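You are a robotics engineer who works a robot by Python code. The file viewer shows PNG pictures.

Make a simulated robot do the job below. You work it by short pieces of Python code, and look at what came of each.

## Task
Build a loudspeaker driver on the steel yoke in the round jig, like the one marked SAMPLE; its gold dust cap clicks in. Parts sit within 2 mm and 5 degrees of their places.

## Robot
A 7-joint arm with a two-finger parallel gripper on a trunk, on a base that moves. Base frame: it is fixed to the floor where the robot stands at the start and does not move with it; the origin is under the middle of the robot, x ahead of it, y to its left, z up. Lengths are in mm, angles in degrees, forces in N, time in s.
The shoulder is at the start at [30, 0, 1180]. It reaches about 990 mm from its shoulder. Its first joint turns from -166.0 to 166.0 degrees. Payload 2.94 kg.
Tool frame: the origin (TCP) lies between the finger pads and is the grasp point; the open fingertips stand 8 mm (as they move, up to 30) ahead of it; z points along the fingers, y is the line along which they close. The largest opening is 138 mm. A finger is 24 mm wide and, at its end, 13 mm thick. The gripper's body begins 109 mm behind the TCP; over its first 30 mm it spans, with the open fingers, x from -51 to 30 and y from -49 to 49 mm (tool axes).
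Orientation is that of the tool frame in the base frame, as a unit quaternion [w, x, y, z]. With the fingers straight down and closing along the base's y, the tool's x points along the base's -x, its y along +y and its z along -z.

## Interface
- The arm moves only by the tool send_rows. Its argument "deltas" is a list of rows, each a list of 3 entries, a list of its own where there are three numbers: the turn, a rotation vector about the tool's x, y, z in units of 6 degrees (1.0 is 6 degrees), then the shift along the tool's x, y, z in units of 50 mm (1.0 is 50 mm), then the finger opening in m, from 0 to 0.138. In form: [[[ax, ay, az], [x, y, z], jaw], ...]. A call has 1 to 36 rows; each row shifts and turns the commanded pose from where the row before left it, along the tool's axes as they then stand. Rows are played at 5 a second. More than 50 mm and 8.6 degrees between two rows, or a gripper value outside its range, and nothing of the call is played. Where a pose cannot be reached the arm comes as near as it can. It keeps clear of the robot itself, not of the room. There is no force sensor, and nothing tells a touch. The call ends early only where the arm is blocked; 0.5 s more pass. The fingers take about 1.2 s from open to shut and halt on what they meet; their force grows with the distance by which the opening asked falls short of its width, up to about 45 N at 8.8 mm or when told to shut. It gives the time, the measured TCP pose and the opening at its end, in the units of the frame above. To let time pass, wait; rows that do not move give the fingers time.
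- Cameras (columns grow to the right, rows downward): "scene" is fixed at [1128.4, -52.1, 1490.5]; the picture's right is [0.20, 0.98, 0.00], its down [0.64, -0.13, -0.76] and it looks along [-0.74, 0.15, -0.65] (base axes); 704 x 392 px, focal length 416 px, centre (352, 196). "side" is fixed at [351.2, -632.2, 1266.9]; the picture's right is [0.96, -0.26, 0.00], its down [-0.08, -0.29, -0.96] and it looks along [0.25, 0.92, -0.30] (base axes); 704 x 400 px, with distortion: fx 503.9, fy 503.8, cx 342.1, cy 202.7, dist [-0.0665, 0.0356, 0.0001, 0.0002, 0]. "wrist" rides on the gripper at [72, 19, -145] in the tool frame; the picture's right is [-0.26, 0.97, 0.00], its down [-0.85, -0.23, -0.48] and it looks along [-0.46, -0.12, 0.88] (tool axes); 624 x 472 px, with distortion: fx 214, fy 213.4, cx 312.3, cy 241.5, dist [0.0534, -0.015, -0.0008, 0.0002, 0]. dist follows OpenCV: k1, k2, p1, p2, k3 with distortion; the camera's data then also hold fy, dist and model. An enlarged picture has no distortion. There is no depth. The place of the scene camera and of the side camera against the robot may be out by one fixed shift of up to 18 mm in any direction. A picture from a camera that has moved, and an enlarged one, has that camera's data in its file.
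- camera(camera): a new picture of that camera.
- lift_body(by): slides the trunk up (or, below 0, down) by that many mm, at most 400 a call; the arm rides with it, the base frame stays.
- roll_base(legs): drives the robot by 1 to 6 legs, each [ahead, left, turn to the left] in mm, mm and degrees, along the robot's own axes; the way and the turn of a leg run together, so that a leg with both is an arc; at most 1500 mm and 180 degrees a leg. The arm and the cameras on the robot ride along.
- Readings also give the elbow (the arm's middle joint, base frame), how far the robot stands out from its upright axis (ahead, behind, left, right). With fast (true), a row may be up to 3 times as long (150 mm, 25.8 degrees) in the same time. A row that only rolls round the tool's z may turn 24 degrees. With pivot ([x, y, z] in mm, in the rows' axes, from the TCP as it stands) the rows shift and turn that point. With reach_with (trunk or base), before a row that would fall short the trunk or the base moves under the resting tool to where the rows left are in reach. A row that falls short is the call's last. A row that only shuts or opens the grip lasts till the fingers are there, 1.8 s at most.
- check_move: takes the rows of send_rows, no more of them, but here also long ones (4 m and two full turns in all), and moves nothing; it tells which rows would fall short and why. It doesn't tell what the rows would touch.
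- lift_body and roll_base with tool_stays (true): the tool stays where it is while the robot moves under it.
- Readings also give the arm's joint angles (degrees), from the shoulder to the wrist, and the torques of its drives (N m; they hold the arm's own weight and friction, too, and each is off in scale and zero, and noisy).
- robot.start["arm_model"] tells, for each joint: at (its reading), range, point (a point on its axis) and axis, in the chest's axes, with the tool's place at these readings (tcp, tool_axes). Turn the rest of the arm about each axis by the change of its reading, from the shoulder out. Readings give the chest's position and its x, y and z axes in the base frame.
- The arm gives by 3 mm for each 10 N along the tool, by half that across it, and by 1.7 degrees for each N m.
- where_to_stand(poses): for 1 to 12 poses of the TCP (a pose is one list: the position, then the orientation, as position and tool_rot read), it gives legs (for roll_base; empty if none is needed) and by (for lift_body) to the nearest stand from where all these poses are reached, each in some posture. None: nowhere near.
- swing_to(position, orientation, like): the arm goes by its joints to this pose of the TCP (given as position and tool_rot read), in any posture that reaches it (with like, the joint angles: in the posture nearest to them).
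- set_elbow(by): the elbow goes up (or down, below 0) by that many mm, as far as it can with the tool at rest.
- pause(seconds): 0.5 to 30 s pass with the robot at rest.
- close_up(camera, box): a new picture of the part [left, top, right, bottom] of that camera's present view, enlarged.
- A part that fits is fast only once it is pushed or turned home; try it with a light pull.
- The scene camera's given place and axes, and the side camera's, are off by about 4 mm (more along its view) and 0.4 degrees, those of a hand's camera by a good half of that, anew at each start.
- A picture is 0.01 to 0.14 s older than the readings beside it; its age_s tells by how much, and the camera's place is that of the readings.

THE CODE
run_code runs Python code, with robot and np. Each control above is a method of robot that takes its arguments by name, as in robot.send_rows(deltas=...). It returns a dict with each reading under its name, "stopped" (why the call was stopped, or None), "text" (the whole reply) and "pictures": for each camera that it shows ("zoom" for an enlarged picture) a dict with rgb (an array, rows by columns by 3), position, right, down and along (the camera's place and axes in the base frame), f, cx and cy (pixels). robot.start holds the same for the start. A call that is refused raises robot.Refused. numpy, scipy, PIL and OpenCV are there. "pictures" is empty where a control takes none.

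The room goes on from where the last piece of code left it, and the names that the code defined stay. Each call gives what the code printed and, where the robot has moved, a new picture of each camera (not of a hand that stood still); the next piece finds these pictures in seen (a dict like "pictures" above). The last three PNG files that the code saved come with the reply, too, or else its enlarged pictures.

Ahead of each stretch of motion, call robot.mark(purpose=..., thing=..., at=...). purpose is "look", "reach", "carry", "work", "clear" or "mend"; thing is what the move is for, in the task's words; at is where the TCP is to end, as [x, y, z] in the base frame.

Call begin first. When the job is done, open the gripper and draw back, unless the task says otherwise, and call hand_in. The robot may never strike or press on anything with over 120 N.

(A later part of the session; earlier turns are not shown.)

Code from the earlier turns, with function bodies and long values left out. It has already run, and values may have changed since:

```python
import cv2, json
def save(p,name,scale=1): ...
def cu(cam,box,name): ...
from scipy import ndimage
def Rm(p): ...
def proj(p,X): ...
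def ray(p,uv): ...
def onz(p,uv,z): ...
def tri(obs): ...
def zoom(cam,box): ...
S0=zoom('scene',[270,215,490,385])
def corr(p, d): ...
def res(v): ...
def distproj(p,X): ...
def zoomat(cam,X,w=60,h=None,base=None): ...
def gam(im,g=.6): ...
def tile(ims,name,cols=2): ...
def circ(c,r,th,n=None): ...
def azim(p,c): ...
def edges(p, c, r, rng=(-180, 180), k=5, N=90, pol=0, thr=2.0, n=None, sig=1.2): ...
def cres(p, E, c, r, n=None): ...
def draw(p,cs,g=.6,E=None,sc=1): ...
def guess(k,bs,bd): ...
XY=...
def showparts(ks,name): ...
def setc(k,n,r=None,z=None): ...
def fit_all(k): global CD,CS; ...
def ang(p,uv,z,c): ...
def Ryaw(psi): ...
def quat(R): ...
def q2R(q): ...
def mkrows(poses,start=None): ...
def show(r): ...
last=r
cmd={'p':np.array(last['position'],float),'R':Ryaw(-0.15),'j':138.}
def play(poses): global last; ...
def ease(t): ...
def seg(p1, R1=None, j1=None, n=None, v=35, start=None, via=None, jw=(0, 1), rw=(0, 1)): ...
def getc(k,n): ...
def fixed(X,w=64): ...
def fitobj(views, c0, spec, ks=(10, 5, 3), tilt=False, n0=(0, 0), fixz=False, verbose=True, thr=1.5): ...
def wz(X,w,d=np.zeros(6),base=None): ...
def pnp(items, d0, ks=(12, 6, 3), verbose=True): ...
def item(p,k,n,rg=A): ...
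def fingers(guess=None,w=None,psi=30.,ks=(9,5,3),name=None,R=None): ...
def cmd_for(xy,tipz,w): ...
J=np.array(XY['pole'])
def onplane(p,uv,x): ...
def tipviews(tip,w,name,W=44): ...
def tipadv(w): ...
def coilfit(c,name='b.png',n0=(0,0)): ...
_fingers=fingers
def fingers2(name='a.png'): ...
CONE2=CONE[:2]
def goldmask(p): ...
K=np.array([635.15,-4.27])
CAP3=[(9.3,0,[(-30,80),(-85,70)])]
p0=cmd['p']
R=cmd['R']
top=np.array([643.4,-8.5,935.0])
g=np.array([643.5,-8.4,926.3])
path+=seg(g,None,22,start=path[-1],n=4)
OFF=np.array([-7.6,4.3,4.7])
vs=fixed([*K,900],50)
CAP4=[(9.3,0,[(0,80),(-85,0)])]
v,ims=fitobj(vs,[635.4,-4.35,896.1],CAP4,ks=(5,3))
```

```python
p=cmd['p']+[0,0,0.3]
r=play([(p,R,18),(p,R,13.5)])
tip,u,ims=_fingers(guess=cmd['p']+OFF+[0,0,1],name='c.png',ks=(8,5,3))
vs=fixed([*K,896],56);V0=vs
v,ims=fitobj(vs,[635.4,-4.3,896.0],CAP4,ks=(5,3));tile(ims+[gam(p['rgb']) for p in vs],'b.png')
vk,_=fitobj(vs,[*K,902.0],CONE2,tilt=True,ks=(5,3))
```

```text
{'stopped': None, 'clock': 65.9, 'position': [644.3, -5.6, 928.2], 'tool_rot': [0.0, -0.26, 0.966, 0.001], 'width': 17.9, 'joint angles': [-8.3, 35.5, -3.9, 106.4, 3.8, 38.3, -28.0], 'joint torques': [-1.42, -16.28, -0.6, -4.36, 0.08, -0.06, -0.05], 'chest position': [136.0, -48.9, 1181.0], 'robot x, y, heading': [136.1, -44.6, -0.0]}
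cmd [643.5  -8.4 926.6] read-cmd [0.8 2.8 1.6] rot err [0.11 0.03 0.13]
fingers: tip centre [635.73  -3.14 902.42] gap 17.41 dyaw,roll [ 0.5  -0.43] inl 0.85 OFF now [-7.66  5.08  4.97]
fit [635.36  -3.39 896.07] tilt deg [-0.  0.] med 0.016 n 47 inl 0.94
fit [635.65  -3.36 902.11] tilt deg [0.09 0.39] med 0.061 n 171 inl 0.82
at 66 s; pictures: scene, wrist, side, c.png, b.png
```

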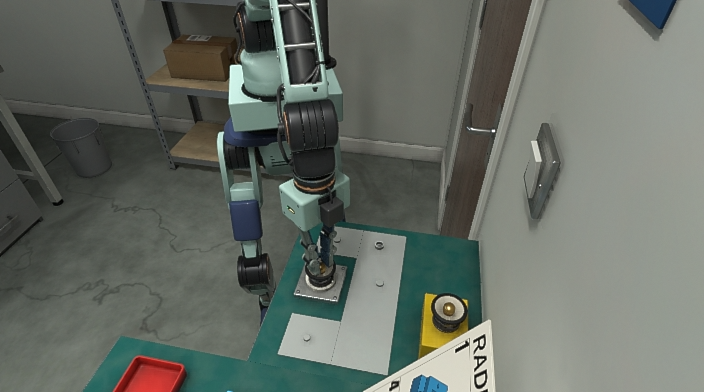

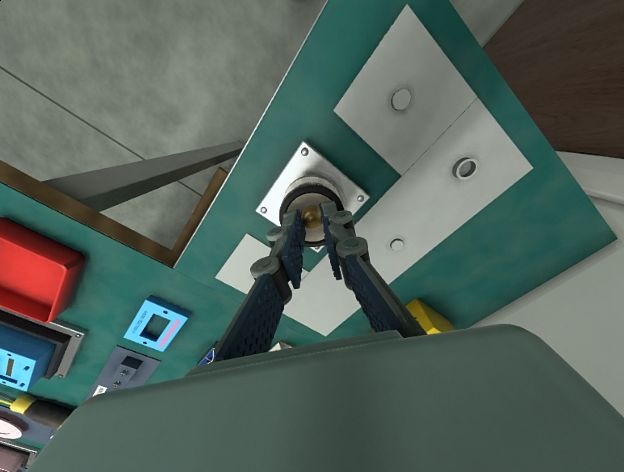

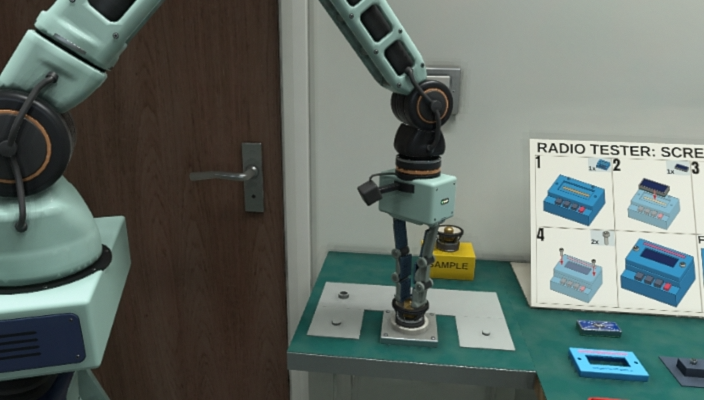

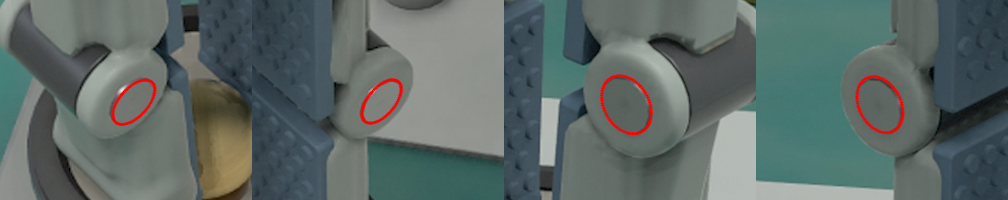

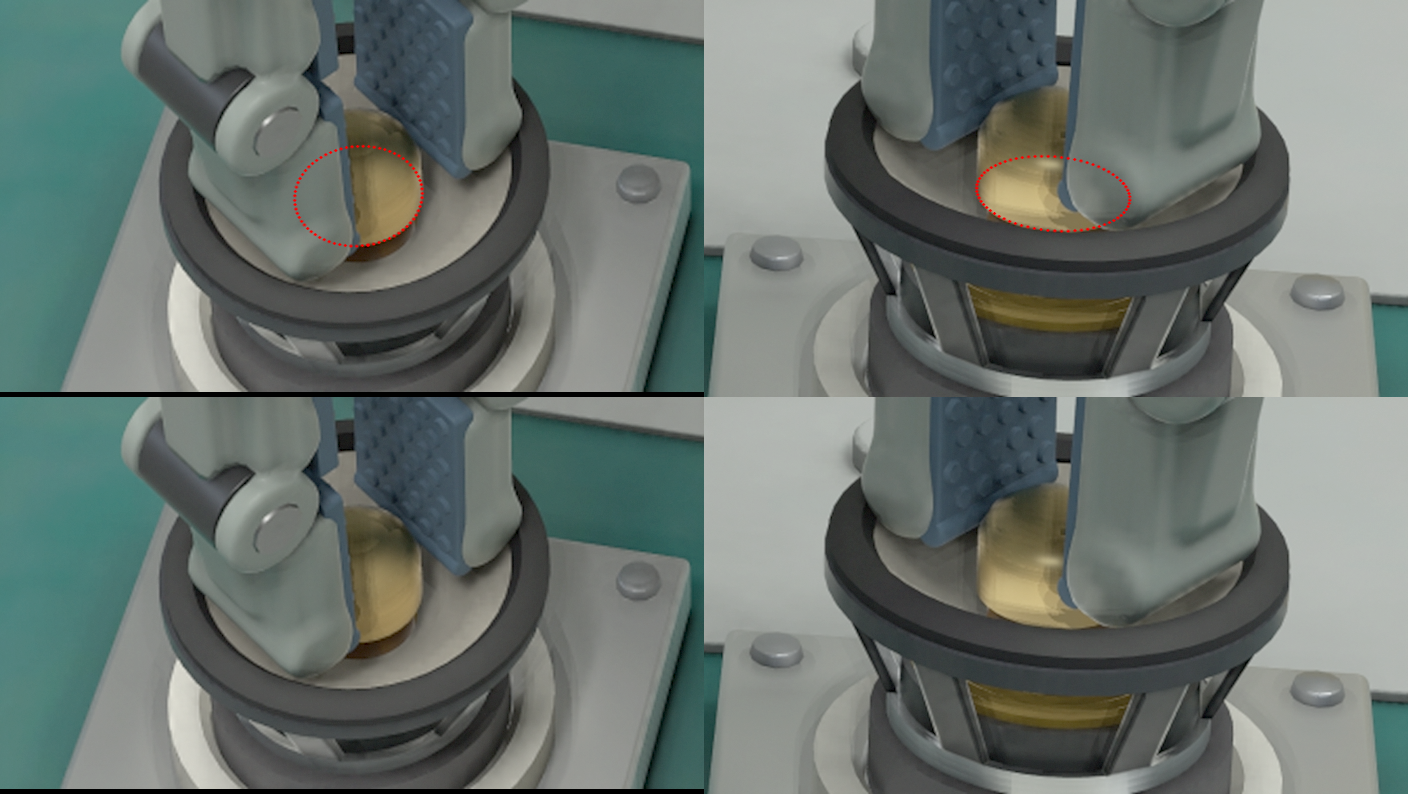

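```python
p0=cmd['p'].copy();g=p0+[0,-0.5,3.0]
r=play(seg(g,n=3))
tip,u,ims=_fingers(guess=cmd['p']+OFF,name='c.png',ks=(8,5,3))
vs=fixed([*K,896],56)
v,ims=fitobj(vs,[635.4,-3.8,tip[2]-6.35],CAP4,ks=(7,5,3))
vk,_=fitobj(vs,[635.5,-3.8,903.0],CONE2,tilt=True,ks=(12,5,3))
tile([gam(p['rgb']) for p in V0]+[gam(p['rgb']) for p in vs],'b.png')
a=fixed([*K,885],70);tile([gam(p['rgb']) for p in a],'a.png')
```

```text
{'stopped': None, 'clock': 66.7, 'position': [644.5, -6.4, 930.4], 'tool_rot': [-0.001, -0.26, 0.966, 0.001], 'width': 15.8, 'joint angles': [-8.3, 35.2, -3.9, 106.2, 3.7, 38.8, -28.1], 'joint torques': [-1.06, -18.11, -0.74, -5.63, -0.01, 0.04, -0.05], 'chest position': [136.2, -48.8, 1180.9], 'robot x, y, heading': [136.1, -44.5, -0.0]}
cmd [643.5  -8.9 929.6] read-cmd [1.  2.5 0.8] rot err [0.08 0.14 0.13]
fingers: tip centre [636.31  -3.21 904.88] gap 15.42 dyaw,roll [ 0.49 -0.51] inl 0.88 OFF now [-7.06  5.46  4.25]
fit [636.29  -3.46 897.19] tilt deg [0. 0.] med 0.037 n 47 inl 0.81
fit [635.35  -3.36 902.14] tilt deg [0.04 0.24] med 0.061 n 179 inl 0.8
at 67 s; pictures: scene, wrist, side, c.png, b.png, a.png
```

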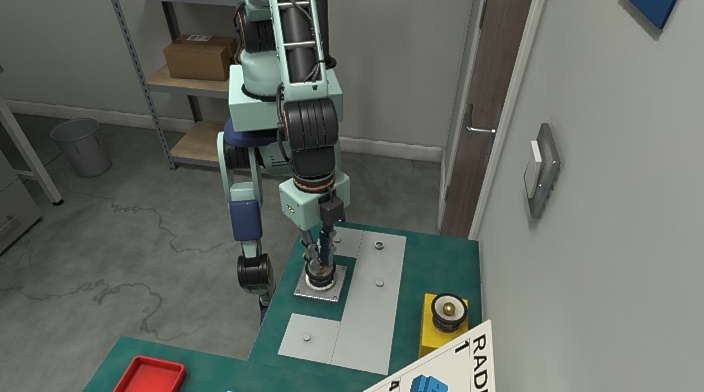

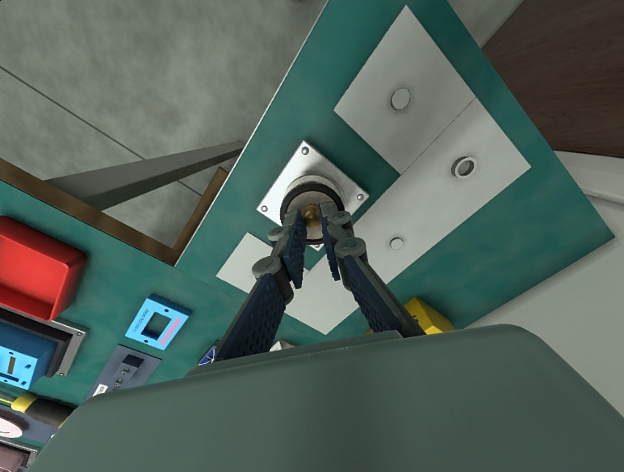

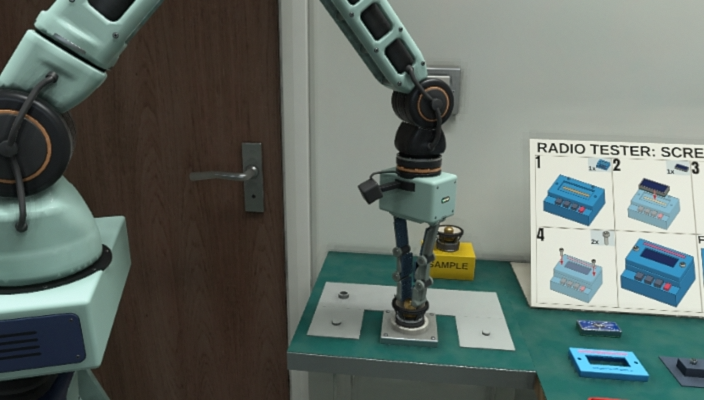

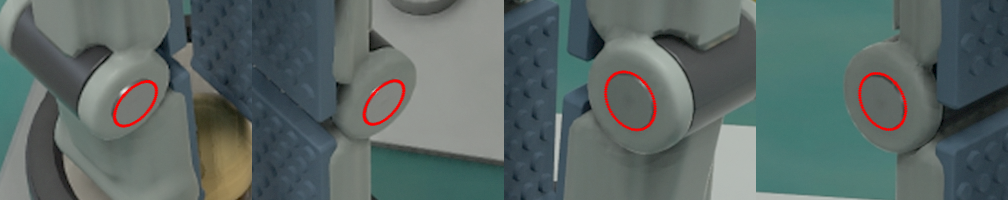

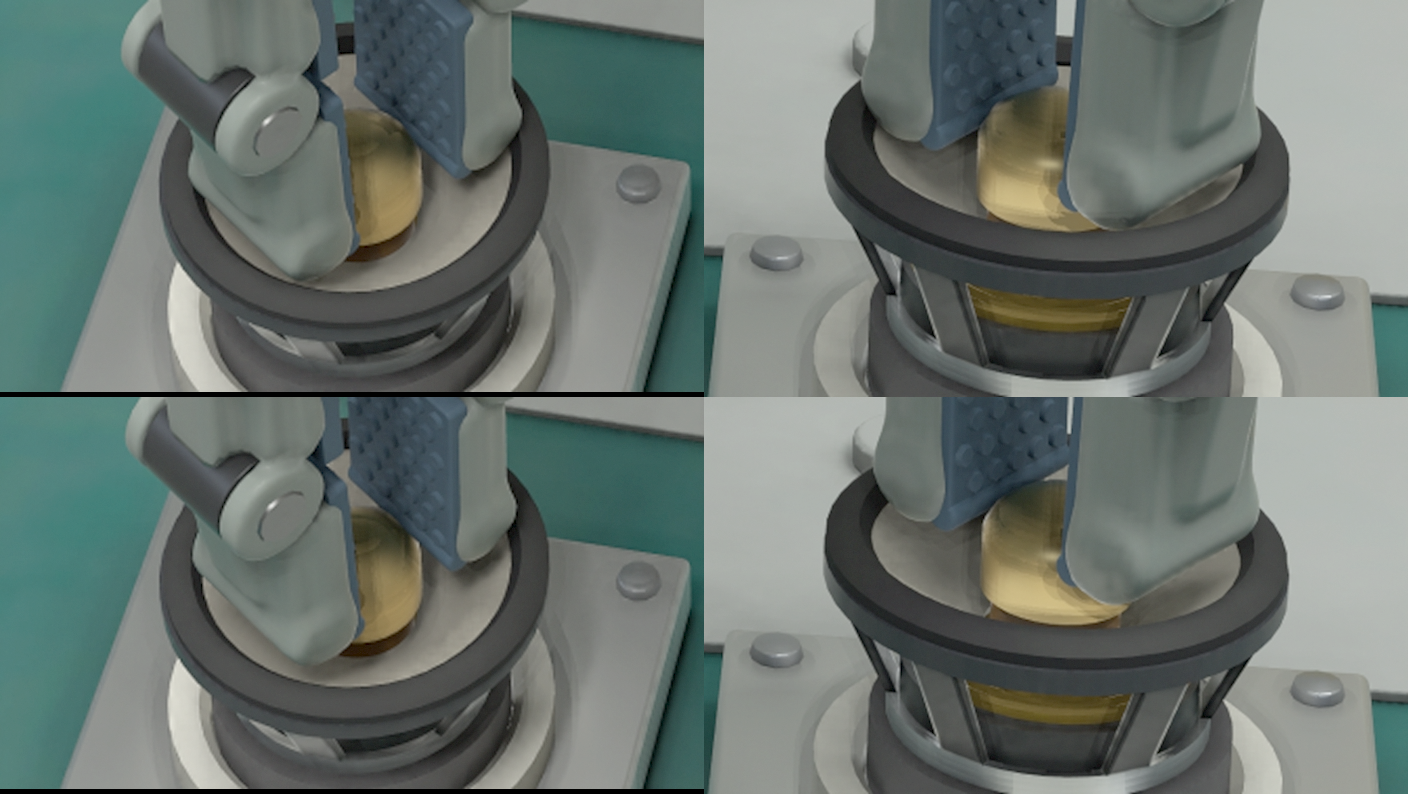

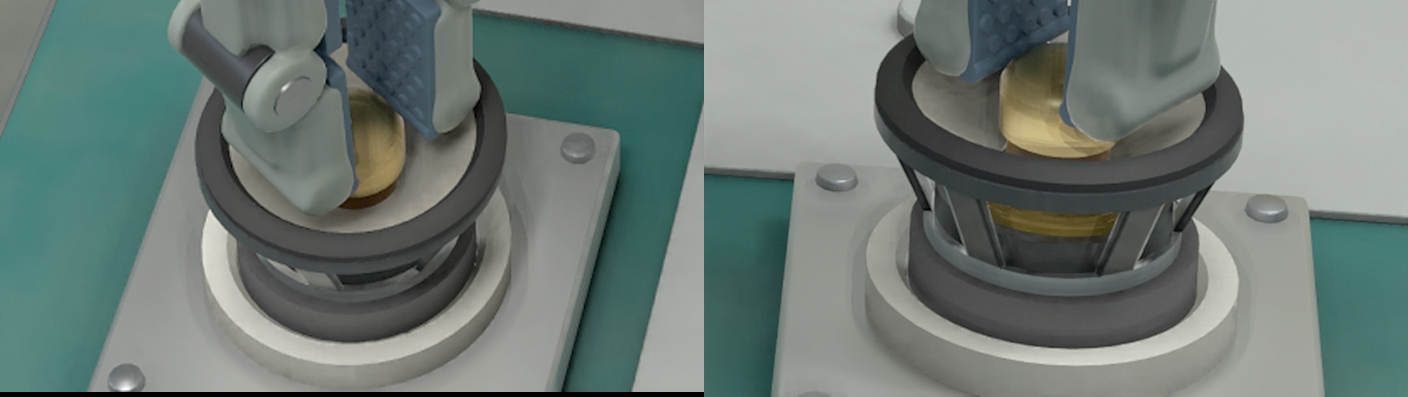

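```python
a,b=gam(V0[1]['rgb'],.5),gam(vs[1]['rgb'],.5)
cr=lambda im:cv2.resize(im[160:360,240:470],None,fx=3,fy=3,interpolation=cv2.INTER_CUBIC)
tile([cr(a),cr(b)],'a.png')
def edge_y(im,x,y0,y1):
    pr=ndimage.gaussian_filter(im.astype(float),(1,2,0))[y0:y1,x];g=np.linalg.norm(np.gradient(pr,axis=0),axis=1);i=np.argmax(g[1:-1])+1
    return round(y0+i+.5*(g[i-1]-g[i+1])/(g[i-1]-2*g[i]+g[i+1]),1)
for nm,xs,y0,y1 in[('spider',(290,310,340,370,400),312,340),('cap',(290,300,315,330),208,231)]:
    print(nm,[(edge_y(a,x,y0,y1),edge_y(b,x,y0,y1)) for x in xs])
print('px/mm',V0[1]['f']/780)
a,b=gam(V0[0]['rgb'],.5),gam(vs[0]['rgb'],.5)
cr=lambda im:cv2.resize(im[90:290,260:490],None,fx=3,fy=3,interpolation=cv2.INTER_CUBIC)
tile([cr(a),cr(b)],'b.png')
```

```text
spider [(np.float64(311.8), np.float64(315.2)), (np.float64(317.3), np.float64(320.8)), (np.float64(321.2), np.float64(325.0)), (np.float64(322.8), np.float64(326.9)), (np.float64(320.5), np.float64(325.1))]
cap [(np.float64(214.2), np.float64(207.3)), (np.float64(219.6), np.float64(213.1)), (np.float64(225.1), np.float64(219.7)), (np.float64(228.2), np.float64(223.7))]
px/mm 7.952948717948718
at 67 s; pictures: a.png, b.png
```

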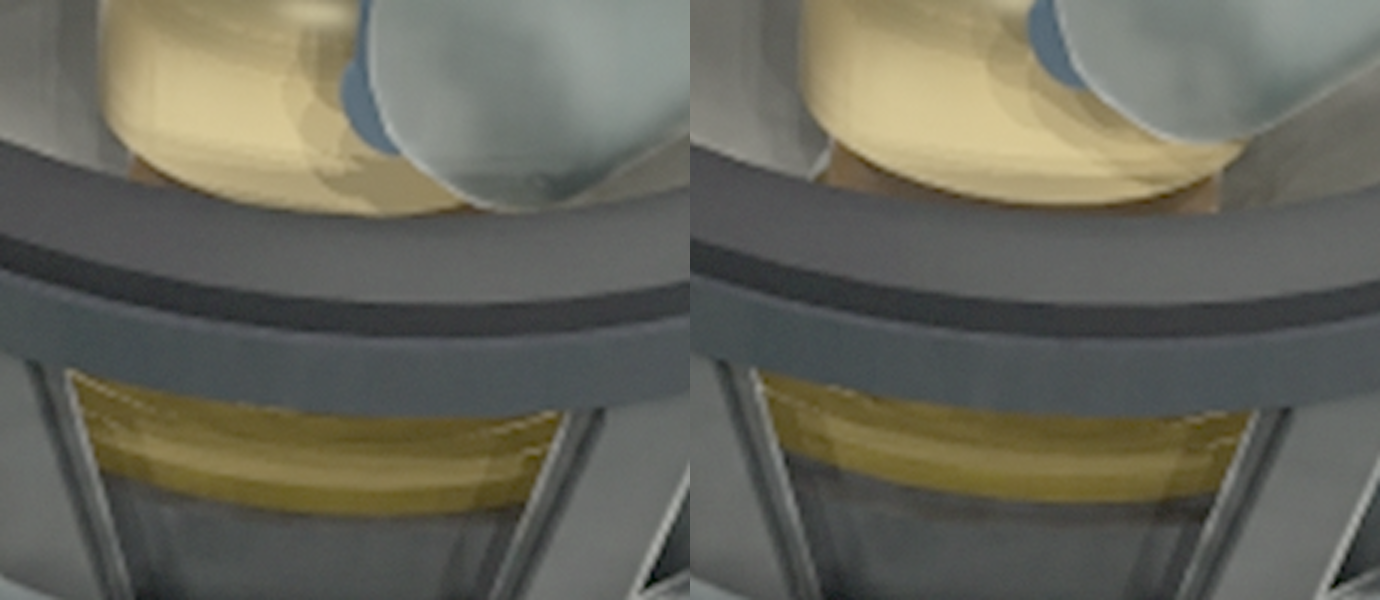

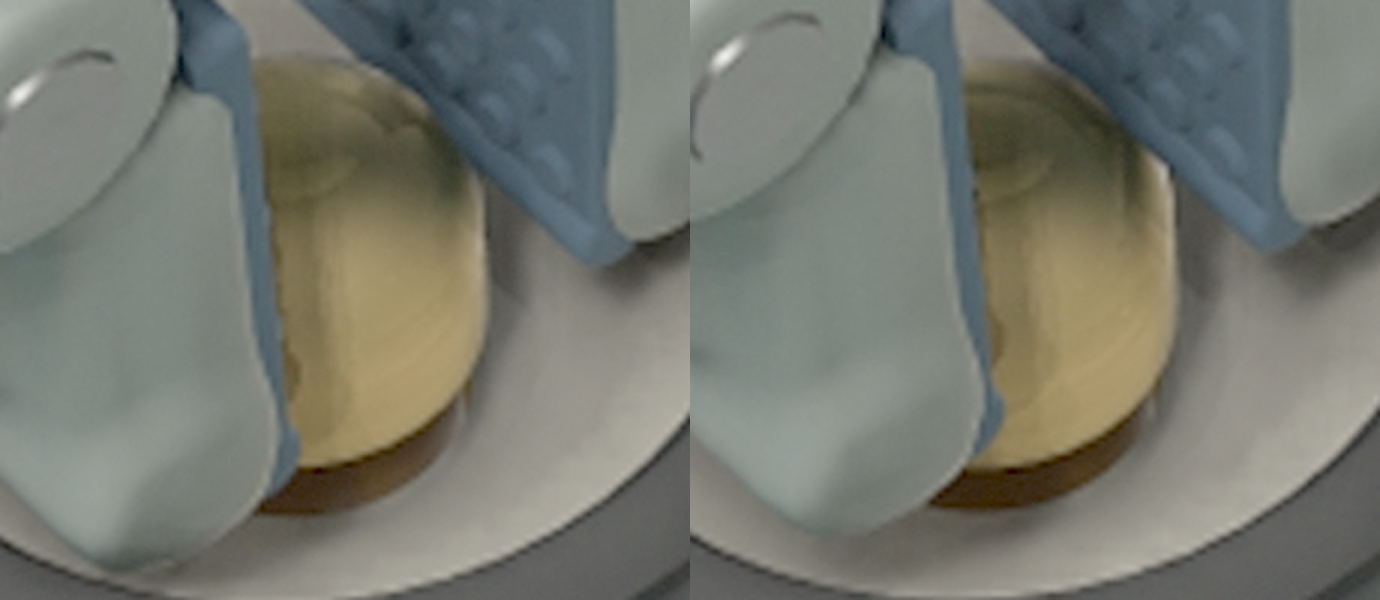

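```python
p0=cmd['p'].copy();g=p0+[-0.2,-0.2,-0.8]
robot.mark(purpose='clear',thing='gold dust cap',at=[float(x) for x in g])
r=play([(g,R,13.5),(g,R,21)])
vs=fixed([*K,896],56)
v,ims=fitobj(vs,[635.4,-3.7,896.2],CAP4,ks=(7,5,3))
vk,_=fitobj(vs,[635.5,-3.6,902.1],CONE2,tilt=True,ks=(7,5,3))
a,b=gam(V0[1]['rgb'],.5),gam(vs[1]['rgb'],.5)
cr=lambda im:cv2.resize(im[160:360,240:470],None,fx=3,fy=3,interpolation=cv2.INTER_CUBIC)
tile([cr(a),cr(b)],'a.png');tile([gam(p['rgb']) for p in vs],'b.png')
```

```text
{'stopped': None, 'clock': 67.4, 'position': [645.6, -8.4, 929.8], 'tool_rot': [0.0, -0.26, 0.966, 0.001], 'width': 21.0, 'joint angles': [-8.1, 35.3, -3.9, 106.3, 3.7, 38.7, -28.2], 'joint torques': [-1.61, -16.95, -0.67, -5.03, 0.05, -0.03, -0.05], 'chest position': [136.1, -48.9, 1181.0], 'robot x, y, heading': [136.1, -44.6, -0.0]}
cmd [643.3  -9.1 928.8] read-cmd [2.3 0.7 1. ] rot err [0.11 0.03 0.13]
fit [635.48  -3.9  895.91] tilt deg [-0.  0.] med 0.014 n 47 inl 0.96
fit [635.52  -3.82 901.9 ] tilt deg [0.03 0.13] med 0.075 n 173 inl 0.8
at 67 s; pictures: scene, wrist, side, a.png, b.png
```

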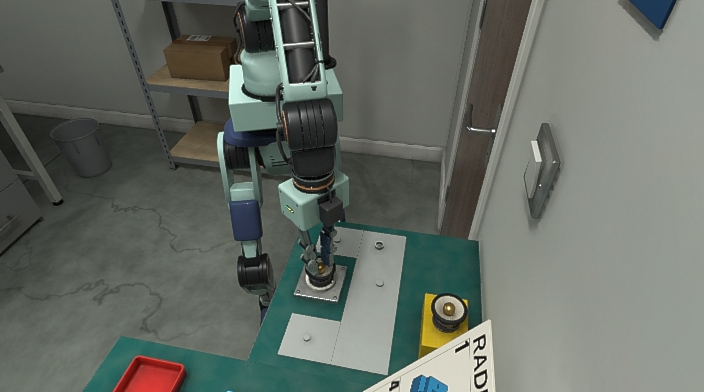

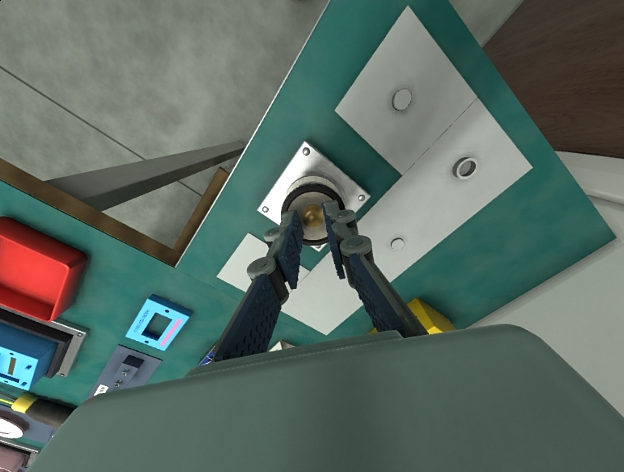

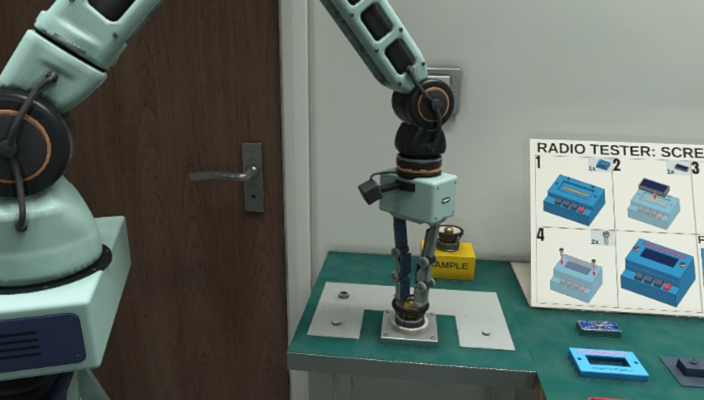

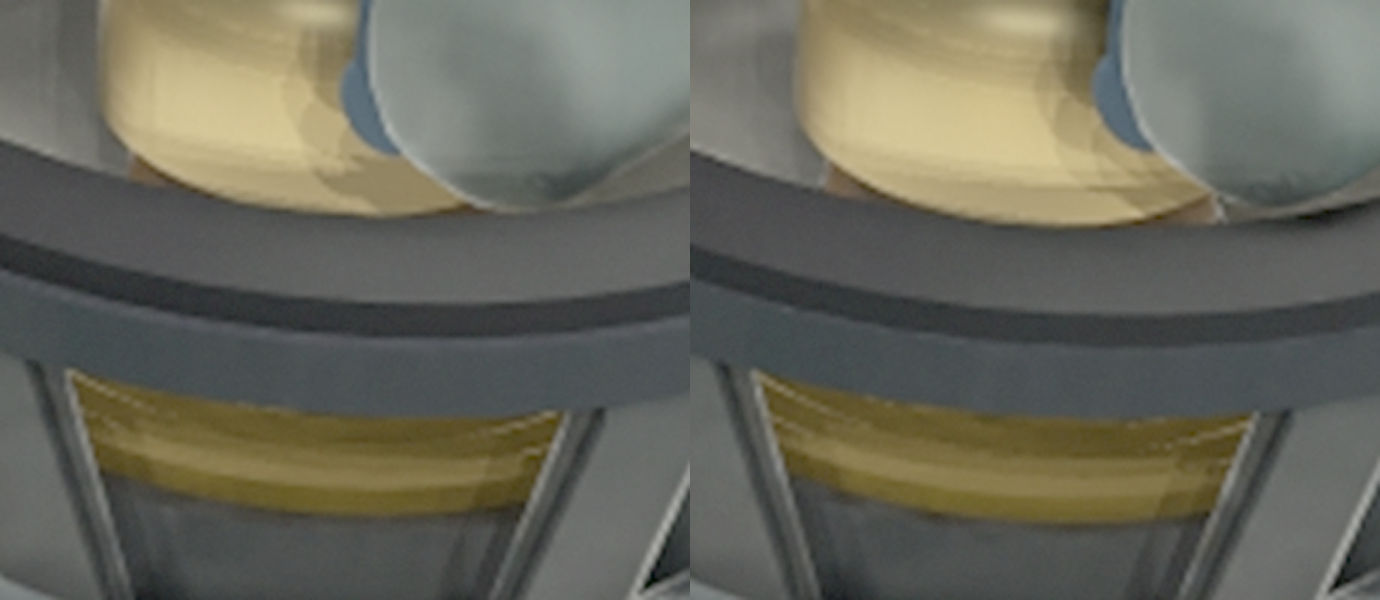

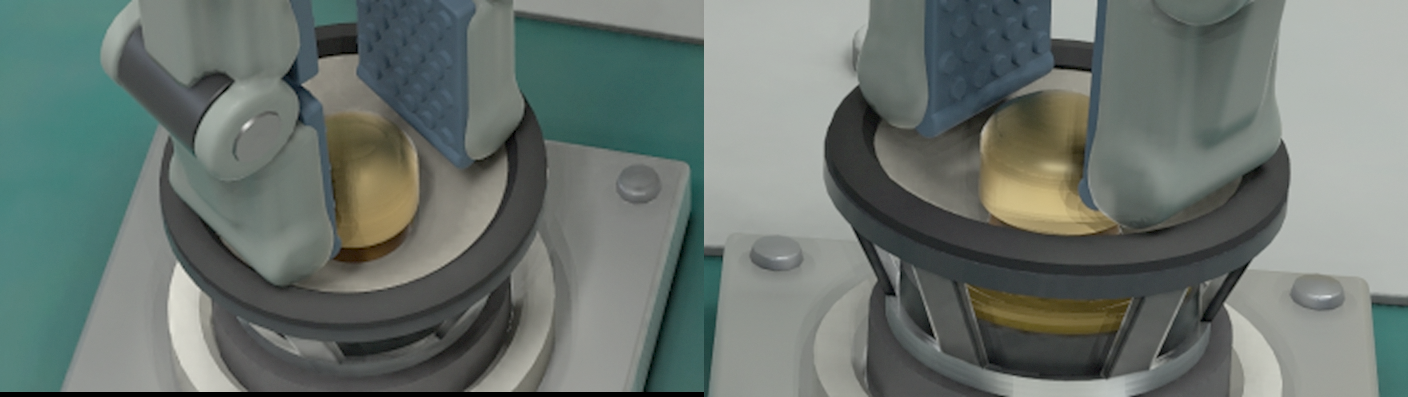

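```python
p0=cmd['p'].copy();g=p0+[-70,0,130]
robot.mark(purpose='clear',thing='loudspeaker driver',at=[float(x) for x in g])
r=play(seg(g,None,100,via=[p0+[0,0,60],p0+[0,0,100]],n=9,jw=(.33,.95)))
vs=fixed([*J,888],76)
print('jig',J)
v1,_=fitobj(vs,[635.4,-3.9,895.95],[(9.3,0,[(-70,70),(-85,85)]),(9.25,7.1,[(110,250),None])],ks=(4,3))
v2,i2=fitobj(vs,[635.5,-3.8,901.95],CONE2[:1],tilt=True,ks=(4,3))
v3,i3=fitobj(vs,[635.4,-3.8,901.1],[(28.19,-2.9,[(-50,50),(-80,80)]),(19.7,-21.9,[(-30,30),(-75,75)])],tilt=True,ks=(4,3))
v4,i4=fitobj(vs,[635.4,-4.0,879.3],[(22.24,0,[(-70,70),(-100,100)])],ks=(4,3))
ss=fixed([*XY['sample'],925],76)
tile([gam(p['rgb']) for p in list(vs)+list(ss)],'b.png');tile(i3+i4,'a.png')
s1=zoom('scene',[270,215,490,385]);tile([S0['rgb'],s1['rgb']],'c.png')
```

```text
{'stopped': None, 'clock': 69.6, 'position': [573.5, -7.8, 1060.0], 'tool_rot': [0.0, -0.26, 0.966, -0.001], 'width': 99.8, 'joint angles': [-9.8, 12.9, -4.3, 115.8, 1.2, 51.2, -25.4], 'joint torques': [-1.15, -11.97, -0.51, -6.38, 0.07, 0.03, -0.05], 'chest position': [136.1, -48.8, 1181.0], 'robot x, y, heading': [136.1, -44.5, -0.0]}
cmd [ 573.3   -9.1 1058.8] read-cmd [0.2 1.3 1.2] rot err [-0.11 -0.03  0.13]
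jig [635.34  -4.03]
fit [635.44  -3.93 896.23] tilt deg [0. 0.] med 0.046 n 118 inl 0.75
fit [635.39  -3.83 902.04] tilt deg [-0.16  0.24] med 0.025 n 135 inl 0.99
fit [635.23  -3.75 901.17] tilt deg [ 0.07 -0.53] med 0.032 n 122 inl 0.92
fit [635.51  -4.   879.51] tilt deg [-0.  0.] med 0.03 n 80 inl 0.9
at 70 s; pictures: scene, wrist, side, b.png, a.png, c.png
```

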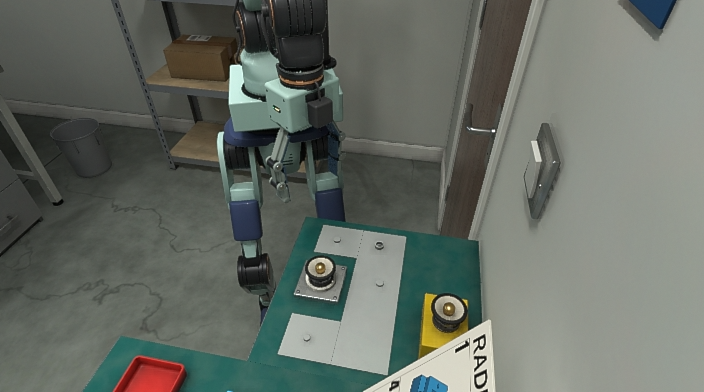

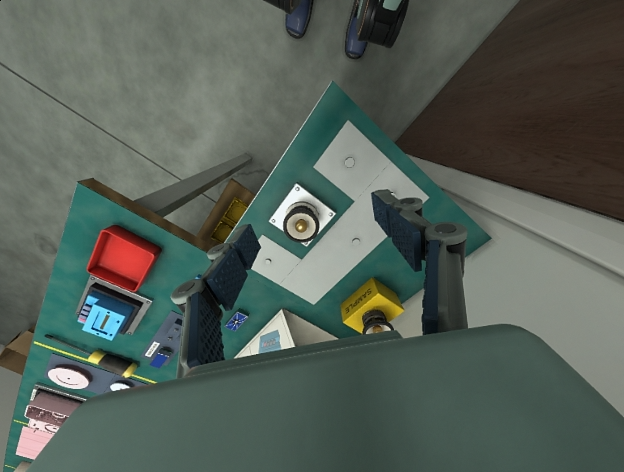

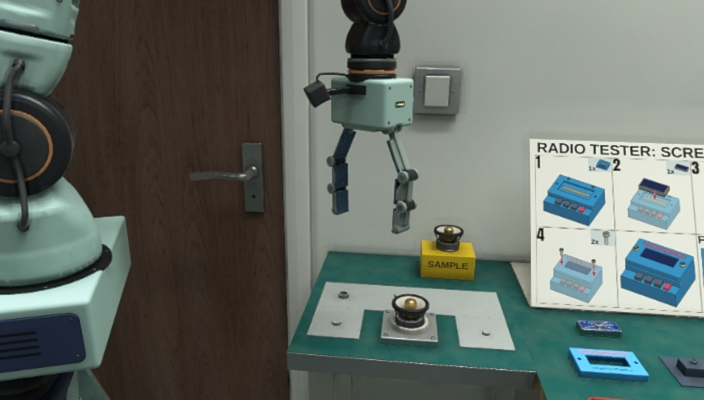

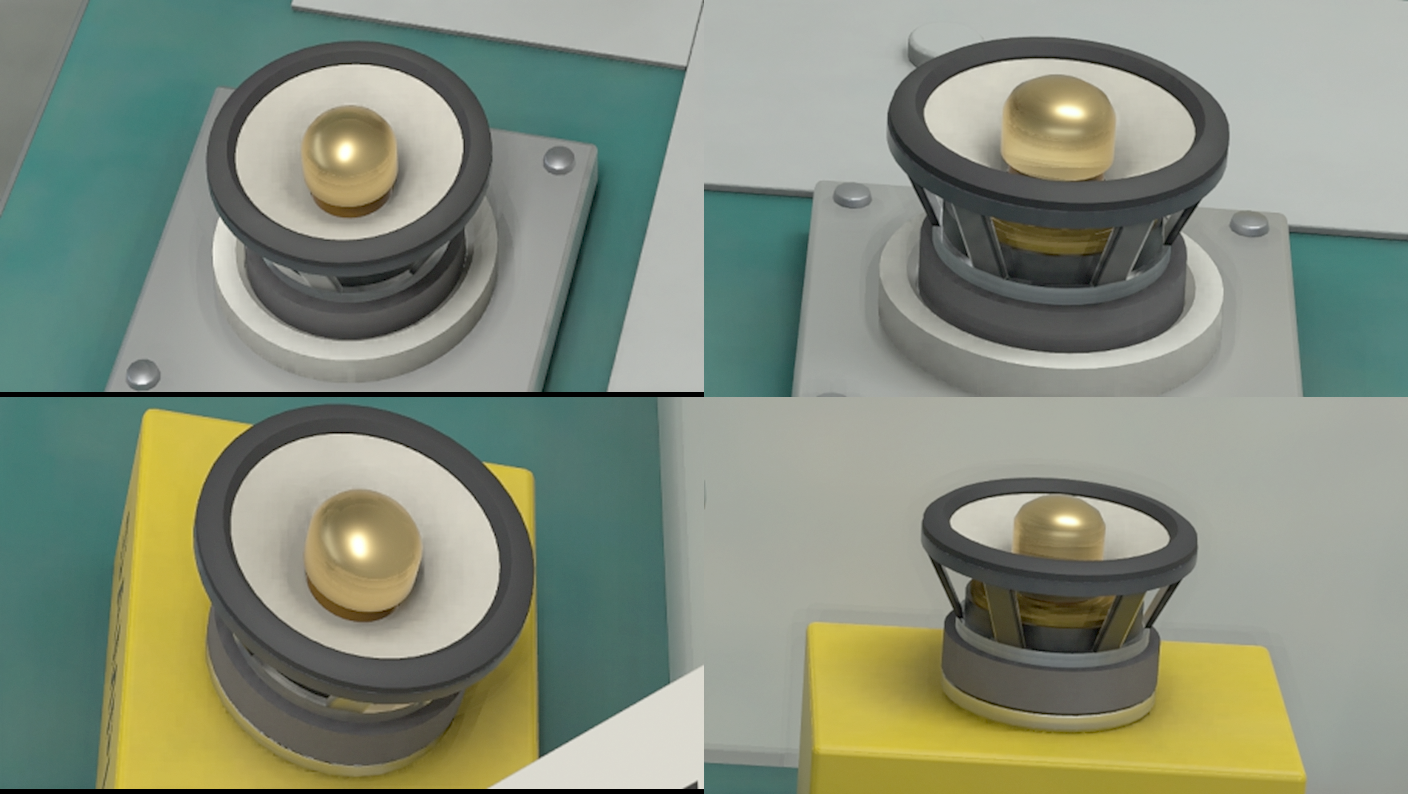

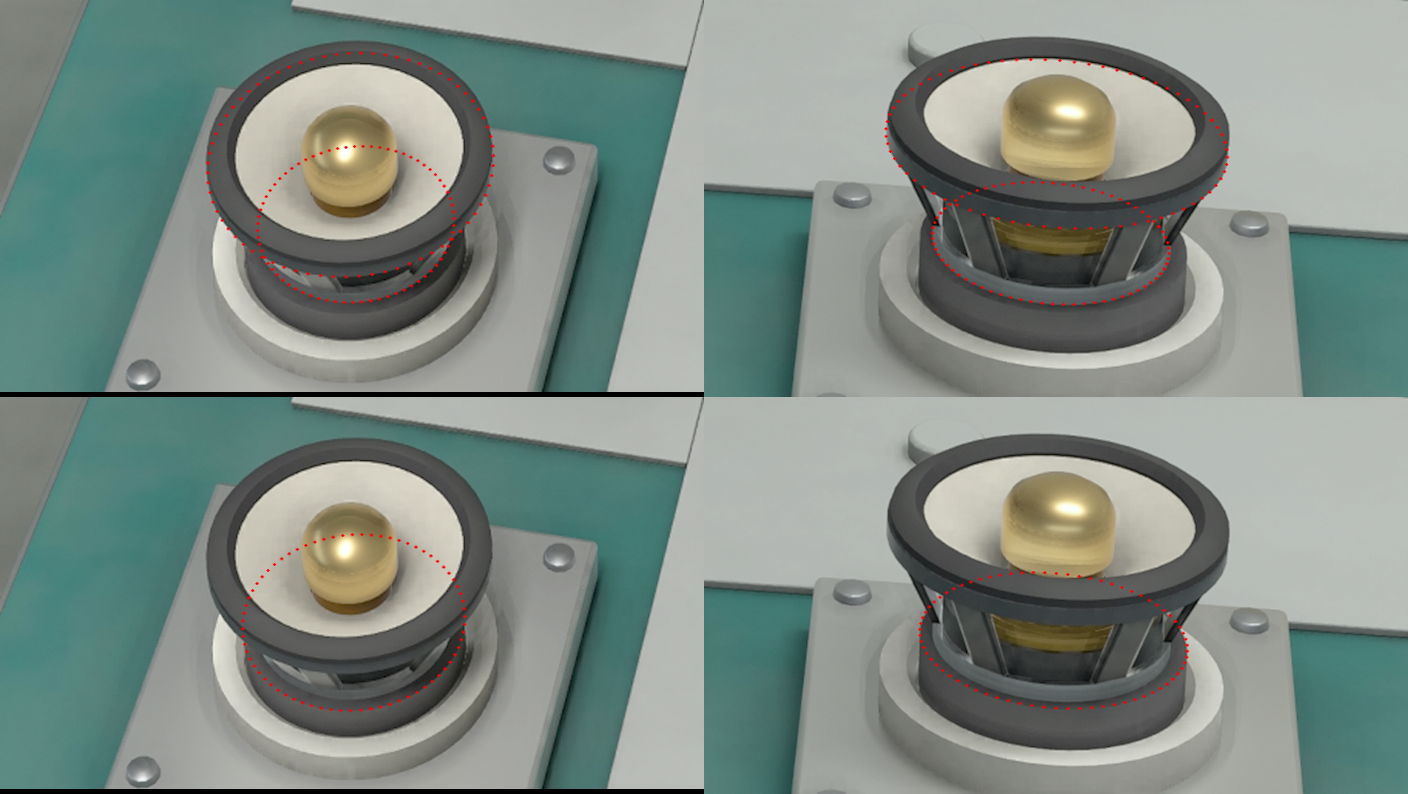

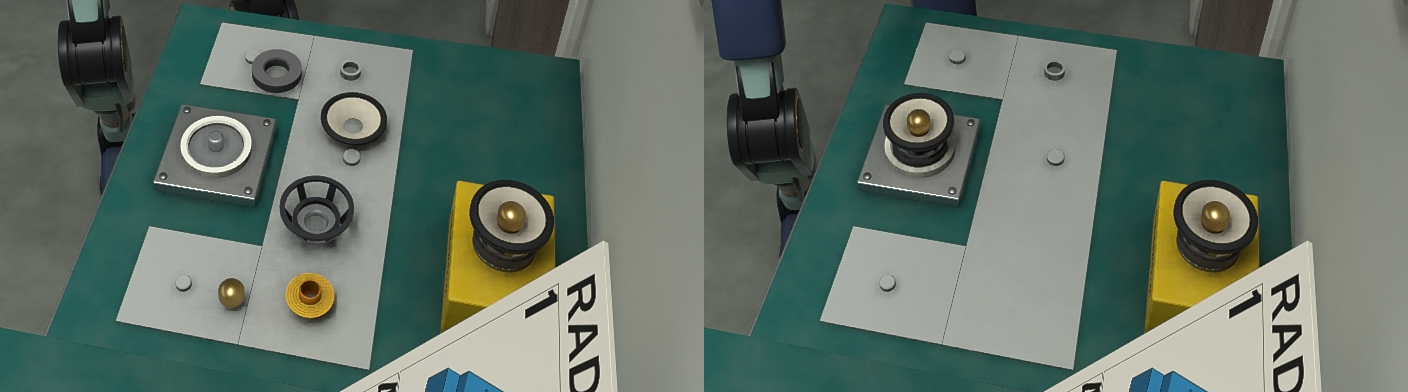

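Request:
hand_in()

```text
Handed in.
```

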